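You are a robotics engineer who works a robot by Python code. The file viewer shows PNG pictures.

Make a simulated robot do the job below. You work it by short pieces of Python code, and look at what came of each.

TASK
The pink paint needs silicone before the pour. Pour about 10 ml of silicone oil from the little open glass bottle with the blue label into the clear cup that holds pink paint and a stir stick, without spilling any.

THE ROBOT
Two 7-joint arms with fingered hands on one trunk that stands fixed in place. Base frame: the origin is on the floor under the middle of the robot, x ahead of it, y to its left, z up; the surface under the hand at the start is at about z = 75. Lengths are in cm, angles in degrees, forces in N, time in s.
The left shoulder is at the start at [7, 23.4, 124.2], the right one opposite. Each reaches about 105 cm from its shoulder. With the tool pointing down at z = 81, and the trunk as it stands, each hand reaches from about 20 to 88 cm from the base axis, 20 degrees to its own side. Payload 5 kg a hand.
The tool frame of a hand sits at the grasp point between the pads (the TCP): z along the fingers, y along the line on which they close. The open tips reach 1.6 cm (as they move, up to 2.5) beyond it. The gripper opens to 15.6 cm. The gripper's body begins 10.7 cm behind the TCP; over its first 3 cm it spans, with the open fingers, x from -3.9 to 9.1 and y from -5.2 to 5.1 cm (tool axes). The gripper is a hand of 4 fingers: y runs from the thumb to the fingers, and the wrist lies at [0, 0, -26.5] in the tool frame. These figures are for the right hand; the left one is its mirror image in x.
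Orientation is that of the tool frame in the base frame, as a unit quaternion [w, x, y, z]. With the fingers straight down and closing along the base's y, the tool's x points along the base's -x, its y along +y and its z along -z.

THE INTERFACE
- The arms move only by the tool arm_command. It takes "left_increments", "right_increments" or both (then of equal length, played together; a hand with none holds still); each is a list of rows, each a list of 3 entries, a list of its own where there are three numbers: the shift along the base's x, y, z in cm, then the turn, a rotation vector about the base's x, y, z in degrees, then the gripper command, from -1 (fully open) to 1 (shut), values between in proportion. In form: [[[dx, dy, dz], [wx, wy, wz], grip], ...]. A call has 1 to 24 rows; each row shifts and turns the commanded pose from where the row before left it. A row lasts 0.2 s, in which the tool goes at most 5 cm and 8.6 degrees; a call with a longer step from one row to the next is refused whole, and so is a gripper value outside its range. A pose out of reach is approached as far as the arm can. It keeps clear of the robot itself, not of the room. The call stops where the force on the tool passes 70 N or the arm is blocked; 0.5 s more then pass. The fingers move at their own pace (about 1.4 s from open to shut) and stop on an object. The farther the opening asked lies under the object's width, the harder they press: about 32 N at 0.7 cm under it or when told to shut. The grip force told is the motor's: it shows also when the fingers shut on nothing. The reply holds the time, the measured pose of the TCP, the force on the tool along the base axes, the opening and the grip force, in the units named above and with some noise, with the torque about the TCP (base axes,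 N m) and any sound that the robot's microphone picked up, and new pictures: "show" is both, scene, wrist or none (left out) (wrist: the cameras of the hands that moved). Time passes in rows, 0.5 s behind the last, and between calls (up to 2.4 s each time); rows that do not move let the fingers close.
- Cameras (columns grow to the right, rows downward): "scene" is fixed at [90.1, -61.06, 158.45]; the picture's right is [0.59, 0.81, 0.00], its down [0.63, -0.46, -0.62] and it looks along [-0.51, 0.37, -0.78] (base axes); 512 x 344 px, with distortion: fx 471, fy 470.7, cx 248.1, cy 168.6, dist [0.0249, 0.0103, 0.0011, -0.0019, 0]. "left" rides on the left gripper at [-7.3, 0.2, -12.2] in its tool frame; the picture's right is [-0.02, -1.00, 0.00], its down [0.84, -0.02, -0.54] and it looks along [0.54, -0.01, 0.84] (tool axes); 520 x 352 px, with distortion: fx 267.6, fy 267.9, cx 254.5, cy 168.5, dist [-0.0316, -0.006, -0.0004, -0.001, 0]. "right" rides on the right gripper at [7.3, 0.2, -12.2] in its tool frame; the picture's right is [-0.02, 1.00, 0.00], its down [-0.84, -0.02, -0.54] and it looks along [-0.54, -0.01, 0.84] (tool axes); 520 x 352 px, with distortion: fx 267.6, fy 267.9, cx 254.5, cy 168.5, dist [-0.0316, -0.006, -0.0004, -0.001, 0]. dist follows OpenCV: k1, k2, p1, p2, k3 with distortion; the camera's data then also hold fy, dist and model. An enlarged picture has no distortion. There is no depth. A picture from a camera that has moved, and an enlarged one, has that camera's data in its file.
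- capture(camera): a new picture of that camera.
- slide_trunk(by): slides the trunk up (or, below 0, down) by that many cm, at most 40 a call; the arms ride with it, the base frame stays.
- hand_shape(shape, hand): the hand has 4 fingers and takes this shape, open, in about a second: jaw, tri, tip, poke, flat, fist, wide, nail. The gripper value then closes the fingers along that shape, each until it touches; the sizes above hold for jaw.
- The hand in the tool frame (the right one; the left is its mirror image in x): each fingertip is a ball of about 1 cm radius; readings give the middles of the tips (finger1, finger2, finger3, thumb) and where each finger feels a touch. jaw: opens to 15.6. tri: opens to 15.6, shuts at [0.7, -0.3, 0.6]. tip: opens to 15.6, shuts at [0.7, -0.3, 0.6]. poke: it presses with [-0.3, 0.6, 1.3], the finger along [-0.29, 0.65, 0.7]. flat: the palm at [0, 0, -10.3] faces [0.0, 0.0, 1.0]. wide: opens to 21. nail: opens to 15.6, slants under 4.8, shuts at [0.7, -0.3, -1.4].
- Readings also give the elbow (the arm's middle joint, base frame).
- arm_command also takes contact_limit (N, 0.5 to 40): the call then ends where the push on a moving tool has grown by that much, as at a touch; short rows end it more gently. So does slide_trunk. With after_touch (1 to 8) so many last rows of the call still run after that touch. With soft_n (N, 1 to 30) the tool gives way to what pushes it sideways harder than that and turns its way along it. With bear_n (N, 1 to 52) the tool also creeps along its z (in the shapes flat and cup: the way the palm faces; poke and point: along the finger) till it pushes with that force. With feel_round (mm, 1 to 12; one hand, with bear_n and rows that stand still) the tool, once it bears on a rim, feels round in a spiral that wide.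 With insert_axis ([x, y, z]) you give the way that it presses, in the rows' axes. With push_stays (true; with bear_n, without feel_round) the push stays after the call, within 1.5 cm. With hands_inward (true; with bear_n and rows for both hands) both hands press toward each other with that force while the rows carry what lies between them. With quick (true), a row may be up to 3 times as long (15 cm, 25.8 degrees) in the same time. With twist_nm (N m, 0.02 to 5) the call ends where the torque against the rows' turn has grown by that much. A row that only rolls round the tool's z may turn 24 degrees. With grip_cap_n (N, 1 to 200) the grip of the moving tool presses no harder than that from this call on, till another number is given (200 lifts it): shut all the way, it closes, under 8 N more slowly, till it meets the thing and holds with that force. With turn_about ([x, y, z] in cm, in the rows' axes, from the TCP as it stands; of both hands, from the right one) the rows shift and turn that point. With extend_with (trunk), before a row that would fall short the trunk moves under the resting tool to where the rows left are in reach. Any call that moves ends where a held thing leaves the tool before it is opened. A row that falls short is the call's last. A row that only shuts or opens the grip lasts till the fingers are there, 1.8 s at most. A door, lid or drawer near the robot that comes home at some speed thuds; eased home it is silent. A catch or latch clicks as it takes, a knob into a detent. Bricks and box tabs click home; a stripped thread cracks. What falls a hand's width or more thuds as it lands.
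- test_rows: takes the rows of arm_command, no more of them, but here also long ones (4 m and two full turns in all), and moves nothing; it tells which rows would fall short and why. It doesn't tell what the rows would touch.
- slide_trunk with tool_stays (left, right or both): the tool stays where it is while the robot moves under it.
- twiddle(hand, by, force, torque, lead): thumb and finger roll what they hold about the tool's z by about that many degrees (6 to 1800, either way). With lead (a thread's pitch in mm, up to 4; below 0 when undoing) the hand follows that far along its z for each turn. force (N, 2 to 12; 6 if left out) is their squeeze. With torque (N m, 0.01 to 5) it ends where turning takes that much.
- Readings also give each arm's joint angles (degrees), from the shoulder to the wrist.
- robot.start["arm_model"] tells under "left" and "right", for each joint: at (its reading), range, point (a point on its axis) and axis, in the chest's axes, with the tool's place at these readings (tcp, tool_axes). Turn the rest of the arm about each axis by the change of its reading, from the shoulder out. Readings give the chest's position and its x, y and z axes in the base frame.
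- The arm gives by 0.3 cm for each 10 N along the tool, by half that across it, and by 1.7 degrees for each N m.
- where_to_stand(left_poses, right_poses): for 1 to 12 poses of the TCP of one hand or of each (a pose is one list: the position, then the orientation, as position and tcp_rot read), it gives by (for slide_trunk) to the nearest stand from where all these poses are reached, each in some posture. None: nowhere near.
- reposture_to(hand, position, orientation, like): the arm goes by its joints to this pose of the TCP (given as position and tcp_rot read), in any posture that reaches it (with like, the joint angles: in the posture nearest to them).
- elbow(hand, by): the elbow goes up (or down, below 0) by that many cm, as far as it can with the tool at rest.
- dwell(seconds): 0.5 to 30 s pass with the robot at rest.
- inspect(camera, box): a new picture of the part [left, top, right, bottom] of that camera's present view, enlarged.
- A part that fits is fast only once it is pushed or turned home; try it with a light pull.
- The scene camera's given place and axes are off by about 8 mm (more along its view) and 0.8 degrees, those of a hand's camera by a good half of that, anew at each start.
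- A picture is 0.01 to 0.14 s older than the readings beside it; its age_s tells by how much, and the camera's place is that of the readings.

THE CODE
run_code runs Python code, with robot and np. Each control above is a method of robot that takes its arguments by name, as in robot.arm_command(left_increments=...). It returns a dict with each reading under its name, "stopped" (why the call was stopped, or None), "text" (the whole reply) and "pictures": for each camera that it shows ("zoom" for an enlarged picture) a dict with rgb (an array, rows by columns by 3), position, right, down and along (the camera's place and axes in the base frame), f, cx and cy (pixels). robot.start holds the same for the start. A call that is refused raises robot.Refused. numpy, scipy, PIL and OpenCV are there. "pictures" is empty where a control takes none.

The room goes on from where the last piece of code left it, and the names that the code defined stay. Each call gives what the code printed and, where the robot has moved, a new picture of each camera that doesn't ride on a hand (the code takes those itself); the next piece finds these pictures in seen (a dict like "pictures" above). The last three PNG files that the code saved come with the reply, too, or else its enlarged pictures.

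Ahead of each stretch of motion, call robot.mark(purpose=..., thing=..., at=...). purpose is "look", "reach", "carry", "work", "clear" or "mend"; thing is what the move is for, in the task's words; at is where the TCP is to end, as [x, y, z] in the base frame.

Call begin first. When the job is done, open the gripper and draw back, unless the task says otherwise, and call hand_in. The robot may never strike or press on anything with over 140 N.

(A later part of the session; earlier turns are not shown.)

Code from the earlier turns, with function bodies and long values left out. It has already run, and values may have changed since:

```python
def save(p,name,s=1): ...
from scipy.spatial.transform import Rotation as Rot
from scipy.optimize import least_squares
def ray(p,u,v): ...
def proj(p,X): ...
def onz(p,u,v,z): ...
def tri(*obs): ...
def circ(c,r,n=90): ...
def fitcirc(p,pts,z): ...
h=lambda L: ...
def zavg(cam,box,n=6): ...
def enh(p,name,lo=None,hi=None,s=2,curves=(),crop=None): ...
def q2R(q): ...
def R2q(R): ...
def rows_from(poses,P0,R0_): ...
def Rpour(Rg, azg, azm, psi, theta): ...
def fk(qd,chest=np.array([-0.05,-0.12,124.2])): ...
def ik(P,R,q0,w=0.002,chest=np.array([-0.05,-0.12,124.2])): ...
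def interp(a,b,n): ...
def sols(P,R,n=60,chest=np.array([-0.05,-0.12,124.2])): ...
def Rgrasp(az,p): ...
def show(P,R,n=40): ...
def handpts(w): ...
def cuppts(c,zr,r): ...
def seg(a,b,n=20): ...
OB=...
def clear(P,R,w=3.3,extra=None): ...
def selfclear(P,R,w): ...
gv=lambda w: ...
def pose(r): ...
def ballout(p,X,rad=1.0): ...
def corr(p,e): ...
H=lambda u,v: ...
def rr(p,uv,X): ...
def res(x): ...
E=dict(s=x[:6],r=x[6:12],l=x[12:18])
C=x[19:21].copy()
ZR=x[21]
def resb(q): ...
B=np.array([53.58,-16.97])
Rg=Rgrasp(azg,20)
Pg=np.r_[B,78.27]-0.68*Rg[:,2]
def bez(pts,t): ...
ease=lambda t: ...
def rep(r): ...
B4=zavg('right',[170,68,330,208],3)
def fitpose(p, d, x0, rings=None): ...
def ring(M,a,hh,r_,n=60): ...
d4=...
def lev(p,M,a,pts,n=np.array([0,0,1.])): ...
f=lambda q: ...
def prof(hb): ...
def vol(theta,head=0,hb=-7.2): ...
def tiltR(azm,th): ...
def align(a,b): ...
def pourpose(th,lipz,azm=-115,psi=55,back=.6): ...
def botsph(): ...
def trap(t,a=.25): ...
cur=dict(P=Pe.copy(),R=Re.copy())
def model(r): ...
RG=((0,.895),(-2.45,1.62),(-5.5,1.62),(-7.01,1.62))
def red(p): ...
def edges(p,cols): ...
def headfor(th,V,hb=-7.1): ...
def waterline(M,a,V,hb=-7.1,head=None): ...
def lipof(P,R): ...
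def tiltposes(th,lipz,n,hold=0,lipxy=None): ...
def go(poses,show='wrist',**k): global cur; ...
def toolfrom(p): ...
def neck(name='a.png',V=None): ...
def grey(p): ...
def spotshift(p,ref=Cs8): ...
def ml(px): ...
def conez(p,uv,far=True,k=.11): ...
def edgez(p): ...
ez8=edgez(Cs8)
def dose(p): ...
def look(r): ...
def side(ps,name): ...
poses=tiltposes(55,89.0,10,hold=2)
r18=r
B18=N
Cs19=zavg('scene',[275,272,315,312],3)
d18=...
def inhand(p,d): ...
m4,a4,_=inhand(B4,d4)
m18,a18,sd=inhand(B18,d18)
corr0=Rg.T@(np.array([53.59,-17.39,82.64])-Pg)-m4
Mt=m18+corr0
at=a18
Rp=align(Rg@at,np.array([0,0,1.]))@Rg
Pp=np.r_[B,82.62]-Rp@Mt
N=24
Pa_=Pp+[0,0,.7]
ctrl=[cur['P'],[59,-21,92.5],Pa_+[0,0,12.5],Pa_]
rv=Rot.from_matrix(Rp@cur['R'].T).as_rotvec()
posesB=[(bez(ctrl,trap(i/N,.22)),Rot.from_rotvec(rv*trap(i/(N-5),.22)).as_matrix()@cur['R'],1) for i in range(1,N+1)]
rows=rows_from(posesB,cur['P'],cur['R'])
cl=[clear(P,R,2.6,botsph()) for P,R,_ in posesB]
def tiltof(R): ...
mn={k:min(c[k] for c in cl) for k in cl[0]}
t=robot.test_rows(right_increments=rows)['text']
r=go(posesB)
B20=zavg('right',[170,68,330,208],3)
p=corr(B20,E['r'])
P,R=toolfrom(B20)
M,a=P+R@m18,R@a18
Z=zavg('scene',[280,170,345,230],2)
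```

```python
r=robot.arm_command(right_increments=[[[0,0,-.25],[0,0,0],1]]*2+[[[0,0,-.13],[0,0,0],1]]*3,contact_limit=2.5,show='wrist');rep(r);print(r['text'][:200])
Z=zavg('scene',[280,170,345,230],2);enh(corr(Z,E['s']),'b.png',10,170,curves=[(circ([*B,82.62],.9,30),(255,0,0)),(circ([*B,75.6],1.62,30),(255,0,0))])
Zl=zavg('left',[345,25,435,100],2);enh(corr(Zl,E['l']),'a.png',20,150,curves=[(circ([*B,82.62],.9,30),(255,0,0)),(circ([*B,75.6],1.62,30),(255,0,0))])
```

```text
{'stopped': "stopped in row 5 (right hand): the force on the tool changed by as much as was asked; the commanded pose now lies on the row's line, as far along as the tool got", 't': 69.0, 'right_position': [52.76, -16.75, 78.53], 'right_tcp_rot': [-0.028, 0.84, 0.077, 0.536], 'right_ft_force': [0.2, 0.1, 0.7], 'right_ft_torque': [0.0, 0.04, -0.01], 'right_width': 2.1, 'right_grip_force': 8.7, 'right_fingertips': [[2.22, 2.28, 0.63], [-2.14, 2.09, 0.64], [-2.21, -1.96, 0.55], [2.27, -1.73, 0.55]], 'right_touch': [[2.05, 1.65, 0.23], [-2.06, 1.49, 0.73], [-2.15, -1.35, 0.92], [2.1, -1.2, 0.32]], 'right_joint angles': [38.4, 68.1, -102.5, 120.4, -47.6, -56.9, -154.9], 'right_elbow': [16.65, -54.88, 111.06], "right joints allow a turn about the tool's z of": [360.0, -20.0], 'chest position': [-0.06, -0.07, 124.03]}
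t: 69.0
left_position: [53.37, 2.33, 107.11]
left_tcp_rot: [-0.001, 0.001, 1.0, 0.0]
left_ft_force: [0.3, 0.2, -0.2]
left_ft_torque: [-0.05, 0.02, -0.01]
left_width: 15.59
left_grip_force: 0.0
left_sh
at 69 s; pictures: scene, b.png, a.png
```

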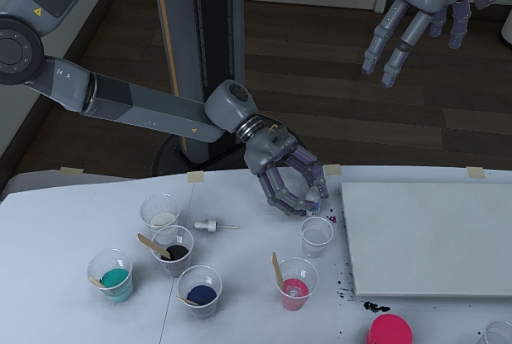

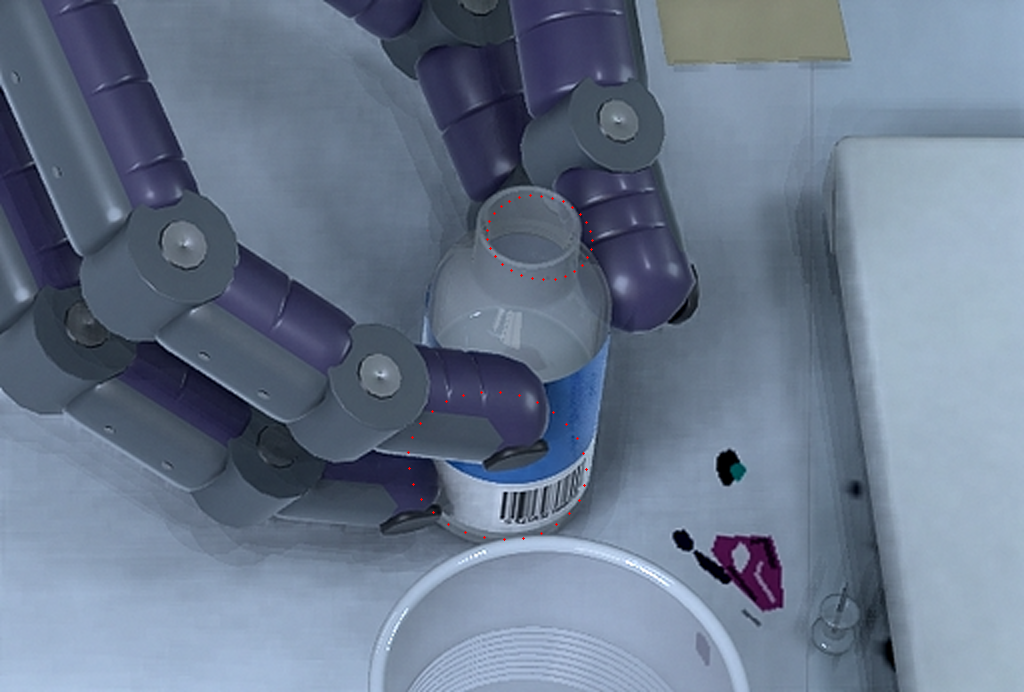

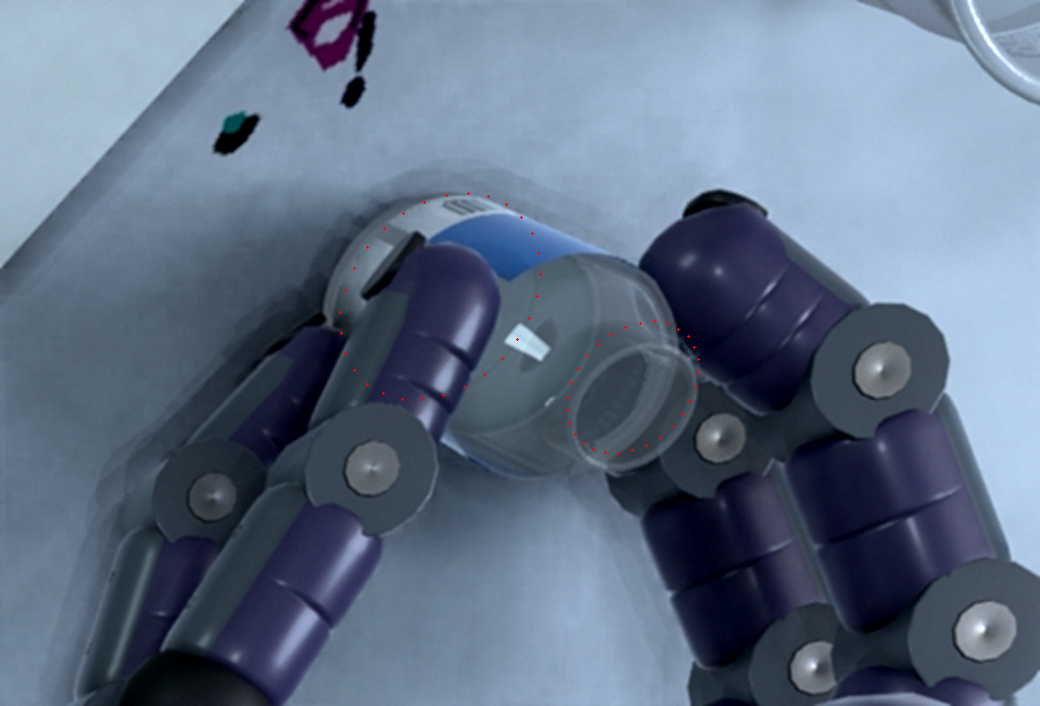

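```python
cur['P']=np.array(r['right_position']);P0=cur['P'].copy();Rr=cur['R']
hz=np.r_[Rr[:2,2],0];hz/=np.linalg.norm(hz)
Pend=P0-6.0*hz+[0,0,9.0]
poses=[(P0,Rr,gv(w)) for w in (3.2,4.4,5.4,6.0)]
N=10;ctrl=[P0,P0-4*hz+[0,0,1.5],P0-6*hz+[0,0,4],Pend]
poses+=[(bez(ctrl,ease(i/N)),Rr,gv(6+9.6*max(0,(i-4)/6))) for i in range(1,N+1)]
poses=[(P,R,float(np.clip(g,-1,1))) for P,R,g in poses]
OB['bottle']=np.vstack([circ([*B,z],1.62,20) for z in (76,78,80)]+[circ([*B,82.6],.9,20)])
for P,R,g in poses[3:]:
    c=clear(P,R,(1-g)*7.8);print(P.round(1),{k:c[k] for k in('bottle','water','canvas','dropper','table')})
t=robot.test_rows(right_increments=rows_from(poses,cur['P'],cur['R']))['text'];print(t);assert t.startswith('every')
robot.mark(purpose='clear',thing='little glass bottle with the blue label',at=Pend.round(1).tolist())
r=go(poses);rep(r);save(r['pictures']['right'],'a.png',2)
Z=zavg('scene',[240,170,420,320],3);enh(corr(Z,E['s']),'b.png',20,170,curves=[(circ([*B,82.62],.9,16),(255,0,0)),(circ([*C,ZR],3.69,24),(0,255,0))])
Bs1=zavg('scene',[297,184,329,220],4);Mb=np.r_[53.58,-16.94,82.613]
enh(corr(Bs1,E['s']),'c.png',50,150,curves=[(ring(Mb,np.array([0,0,1.]),0,.895,24),(255,0,0)),(ring(Mb,np.array([0,0,1.]),-2.86-10/7.07,1.5,30),(255,255,0))])
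```

```text
[ 52.8 -16.8  78.5] {'bottle': 1.1, 'water': 2.2, 'canvas': 3.0, 'dropper': 6.8, 'table': 0.4}
[ 52.4 -16.8  78.7] {'bottle': 1.1, 'water': 2.5, 'canvas': 3.2, 'dropper': 6.8, 'table': 0.6}
[ 51.6 -16.9  79. ] {'bottle': 1.2, 'water': 3.2, 'canvas': 3.8, 'dropper': 7.0, 'table': 0.9}
[ 50.5 -17.1  79.7] {'bottle': 1.8, 'water': 4.1, 'canvas': 4.6, 'dropper': 7.3, 'table': 1.6}
[ 49.3 -17.2  80.6] {'bottle': 2.6, 'water': 5.1, 'canvas': 5.6, 'dropper': 7.7, 'table': 2.5}
[ 48.3 -17.4  81.7] {'bottle': 4.0, 'water': 6.0, 'canvas': 6.2, 'dropper': 7.6, 'table': 3.6}
[ 47.6 -17.5  83.1] {'bottle': 5.4, 'water': 6.9, 'canvas': 7.1, 'dropper': 8.0, 'table': 5.0}
[ 47.1 -17.6  84.6] {'bottle': 6.9, 'water': 7.9, 'canvas': 8.0, 'dropper': 8.7, 'table': 6.4}
[ 46.9 -17.6  86. ] {'bottle': 8.1, 'water': 8.8, 'canvas': 8.9, 'dropper': 9.5, 'table': 7.8}
[ 46.8 -17.6  87.1] {'bottle': 8.9, 'water': 9.4, 'canvas': 9.6, 'dropper': 10.0, 'table': 8.9}
[ 46.8 -17.6  87.5] {'bottle': 9.6, 'water': 9.6, 'canvas': 9.9, 'dropper': 10.1, 'table': 9.3}
every row is in reach
right fingertips at the last pose, as now bent (base frame): [[48.8, -19.5, 89.4], [47.0, -19.9, 85.4], [46.3, -15.8, 85.2], [48.2, -15.7, 89.2]]
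{'stopped': None, 't': 73.5, 'right_position': [47.05, -17.69, 87.39], 'right_tcp_rot': [-0.028, 0.84, 0.077, 0.536], 'right_ft_force': [0.4, 1.2, -1.0], 'right_ft_torque': [-0.03, 0.02, -0.02], 'right_width': 14.4, 'right_grip_force': 0.1, 'right_fingertips': [[2.25, 8.7, 0.58], [-2.2, 8.7, 0.6], [-2.19, -8.69, 0.59], [2.27, -8.37, 0.73]], 'right_joint angles': [36.5, 81.5, -102.4, 138.8, -48.5, -59.9, -160.1], 'right_elbow': [11.55, -57.6, 116.93], "right joints allow a turn about the tool's z of": [330.0, -10.0], 'chest position': [-0.03, -0.08, 124.03]}
at 74 s; pictures: scene, a.png, b.png, c.png
```

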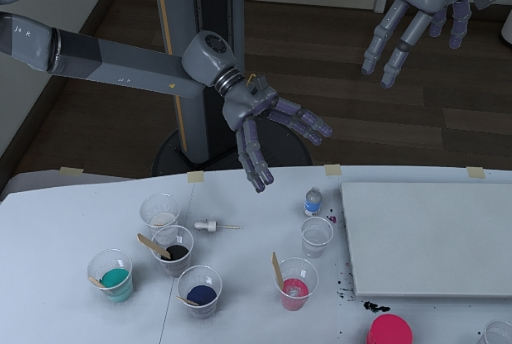

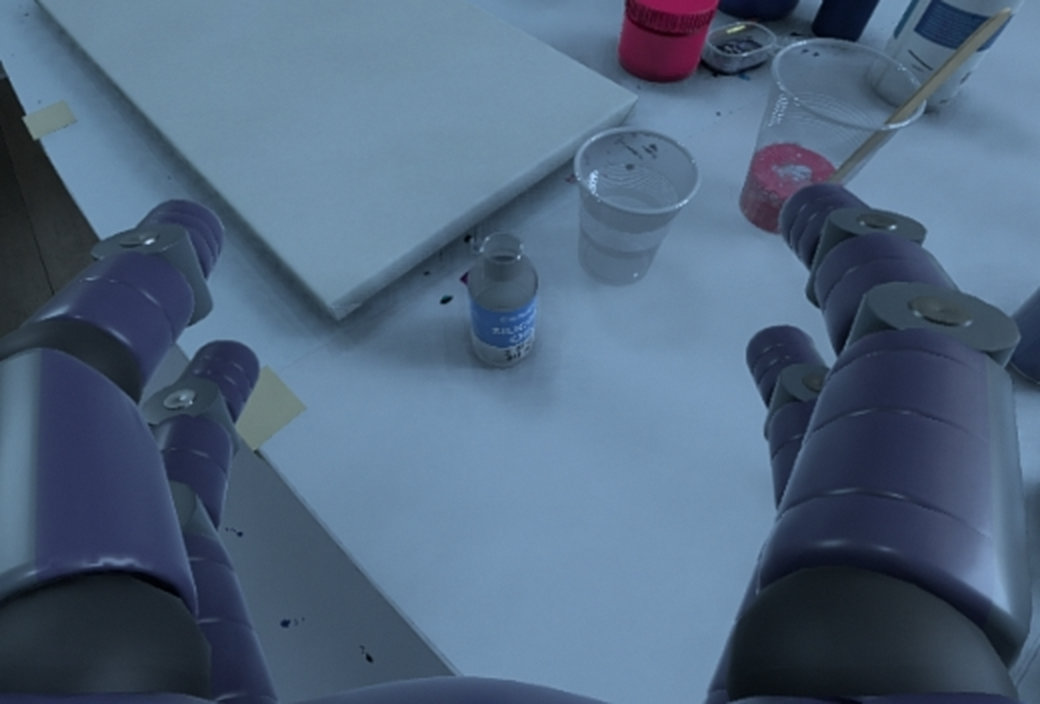

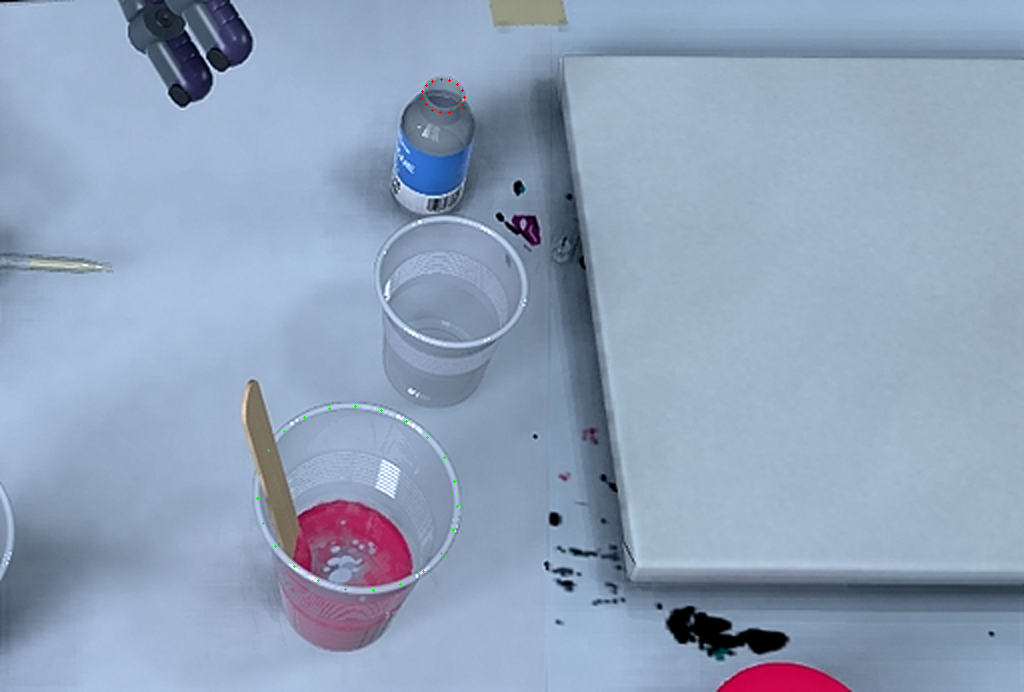

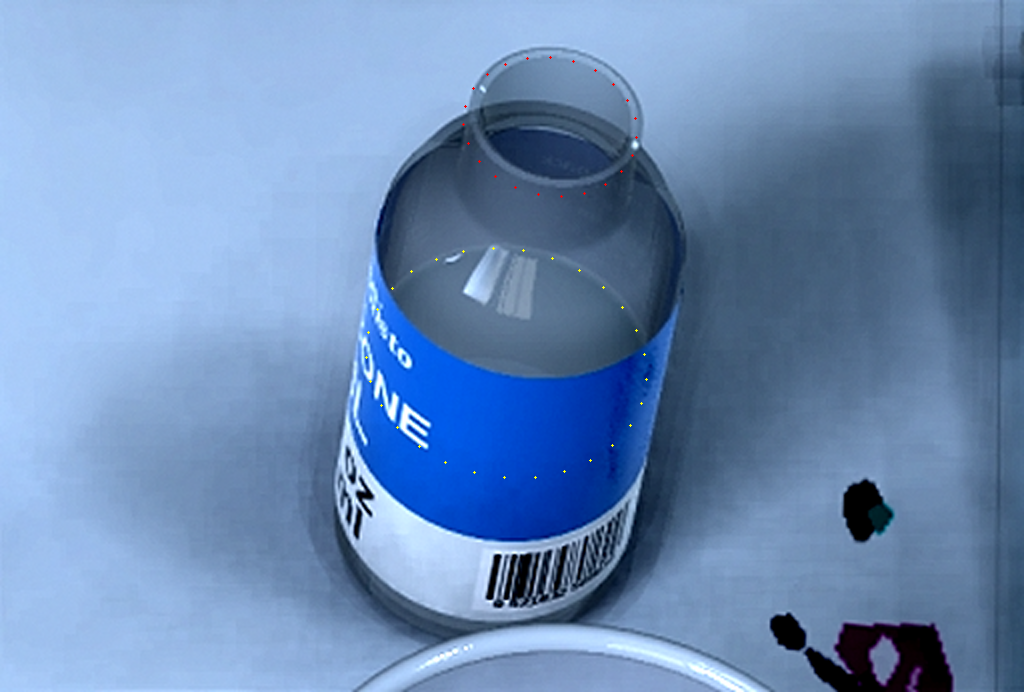

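```python
Z=zavg('scene',[255,240,335,320],4);enh(Z,'a.png',30,170)
Z=zavg('right',[280,10,470,150],4);enh(Z,'b.png',25,160)
pb=corr(Bs1,E['s']);c,_=fitcirc(pb,[H(*uv) for uv in [(468,104),(551,47),(643,125),(566,185),(496,161),(606,62)]],82.613)
s=least_squares(lambda q:[np.hypot(*(onz(pb,*H(*uv),q[0])[:2]-c[:2]))-1.5 for uv in [(394,288),(430,260),(505,244),(570,259),(620,297),(642,340)]],[78.3]);print(c,'ml out',(82.613-2.86-s.x[0])*7.07)
```

```text
[ 53.52 -16.8    0.9 ] ml out 11.007277003495336
at 74 s; pictures: a.png, b.png
```

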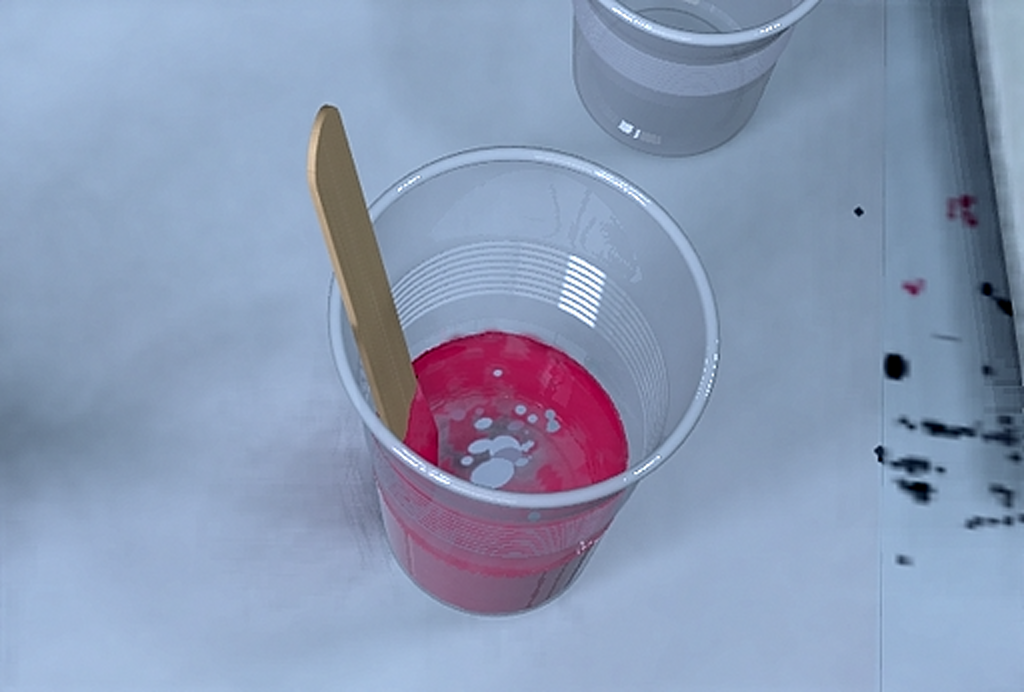

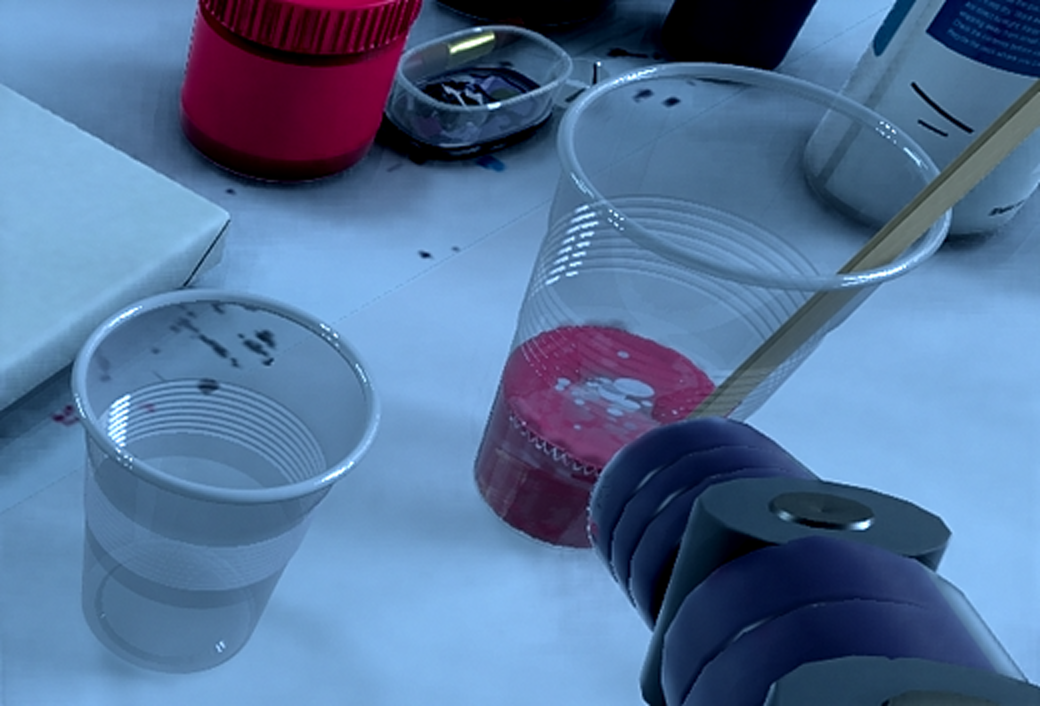

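Request:
hand_in()

```text
Handed in.
```

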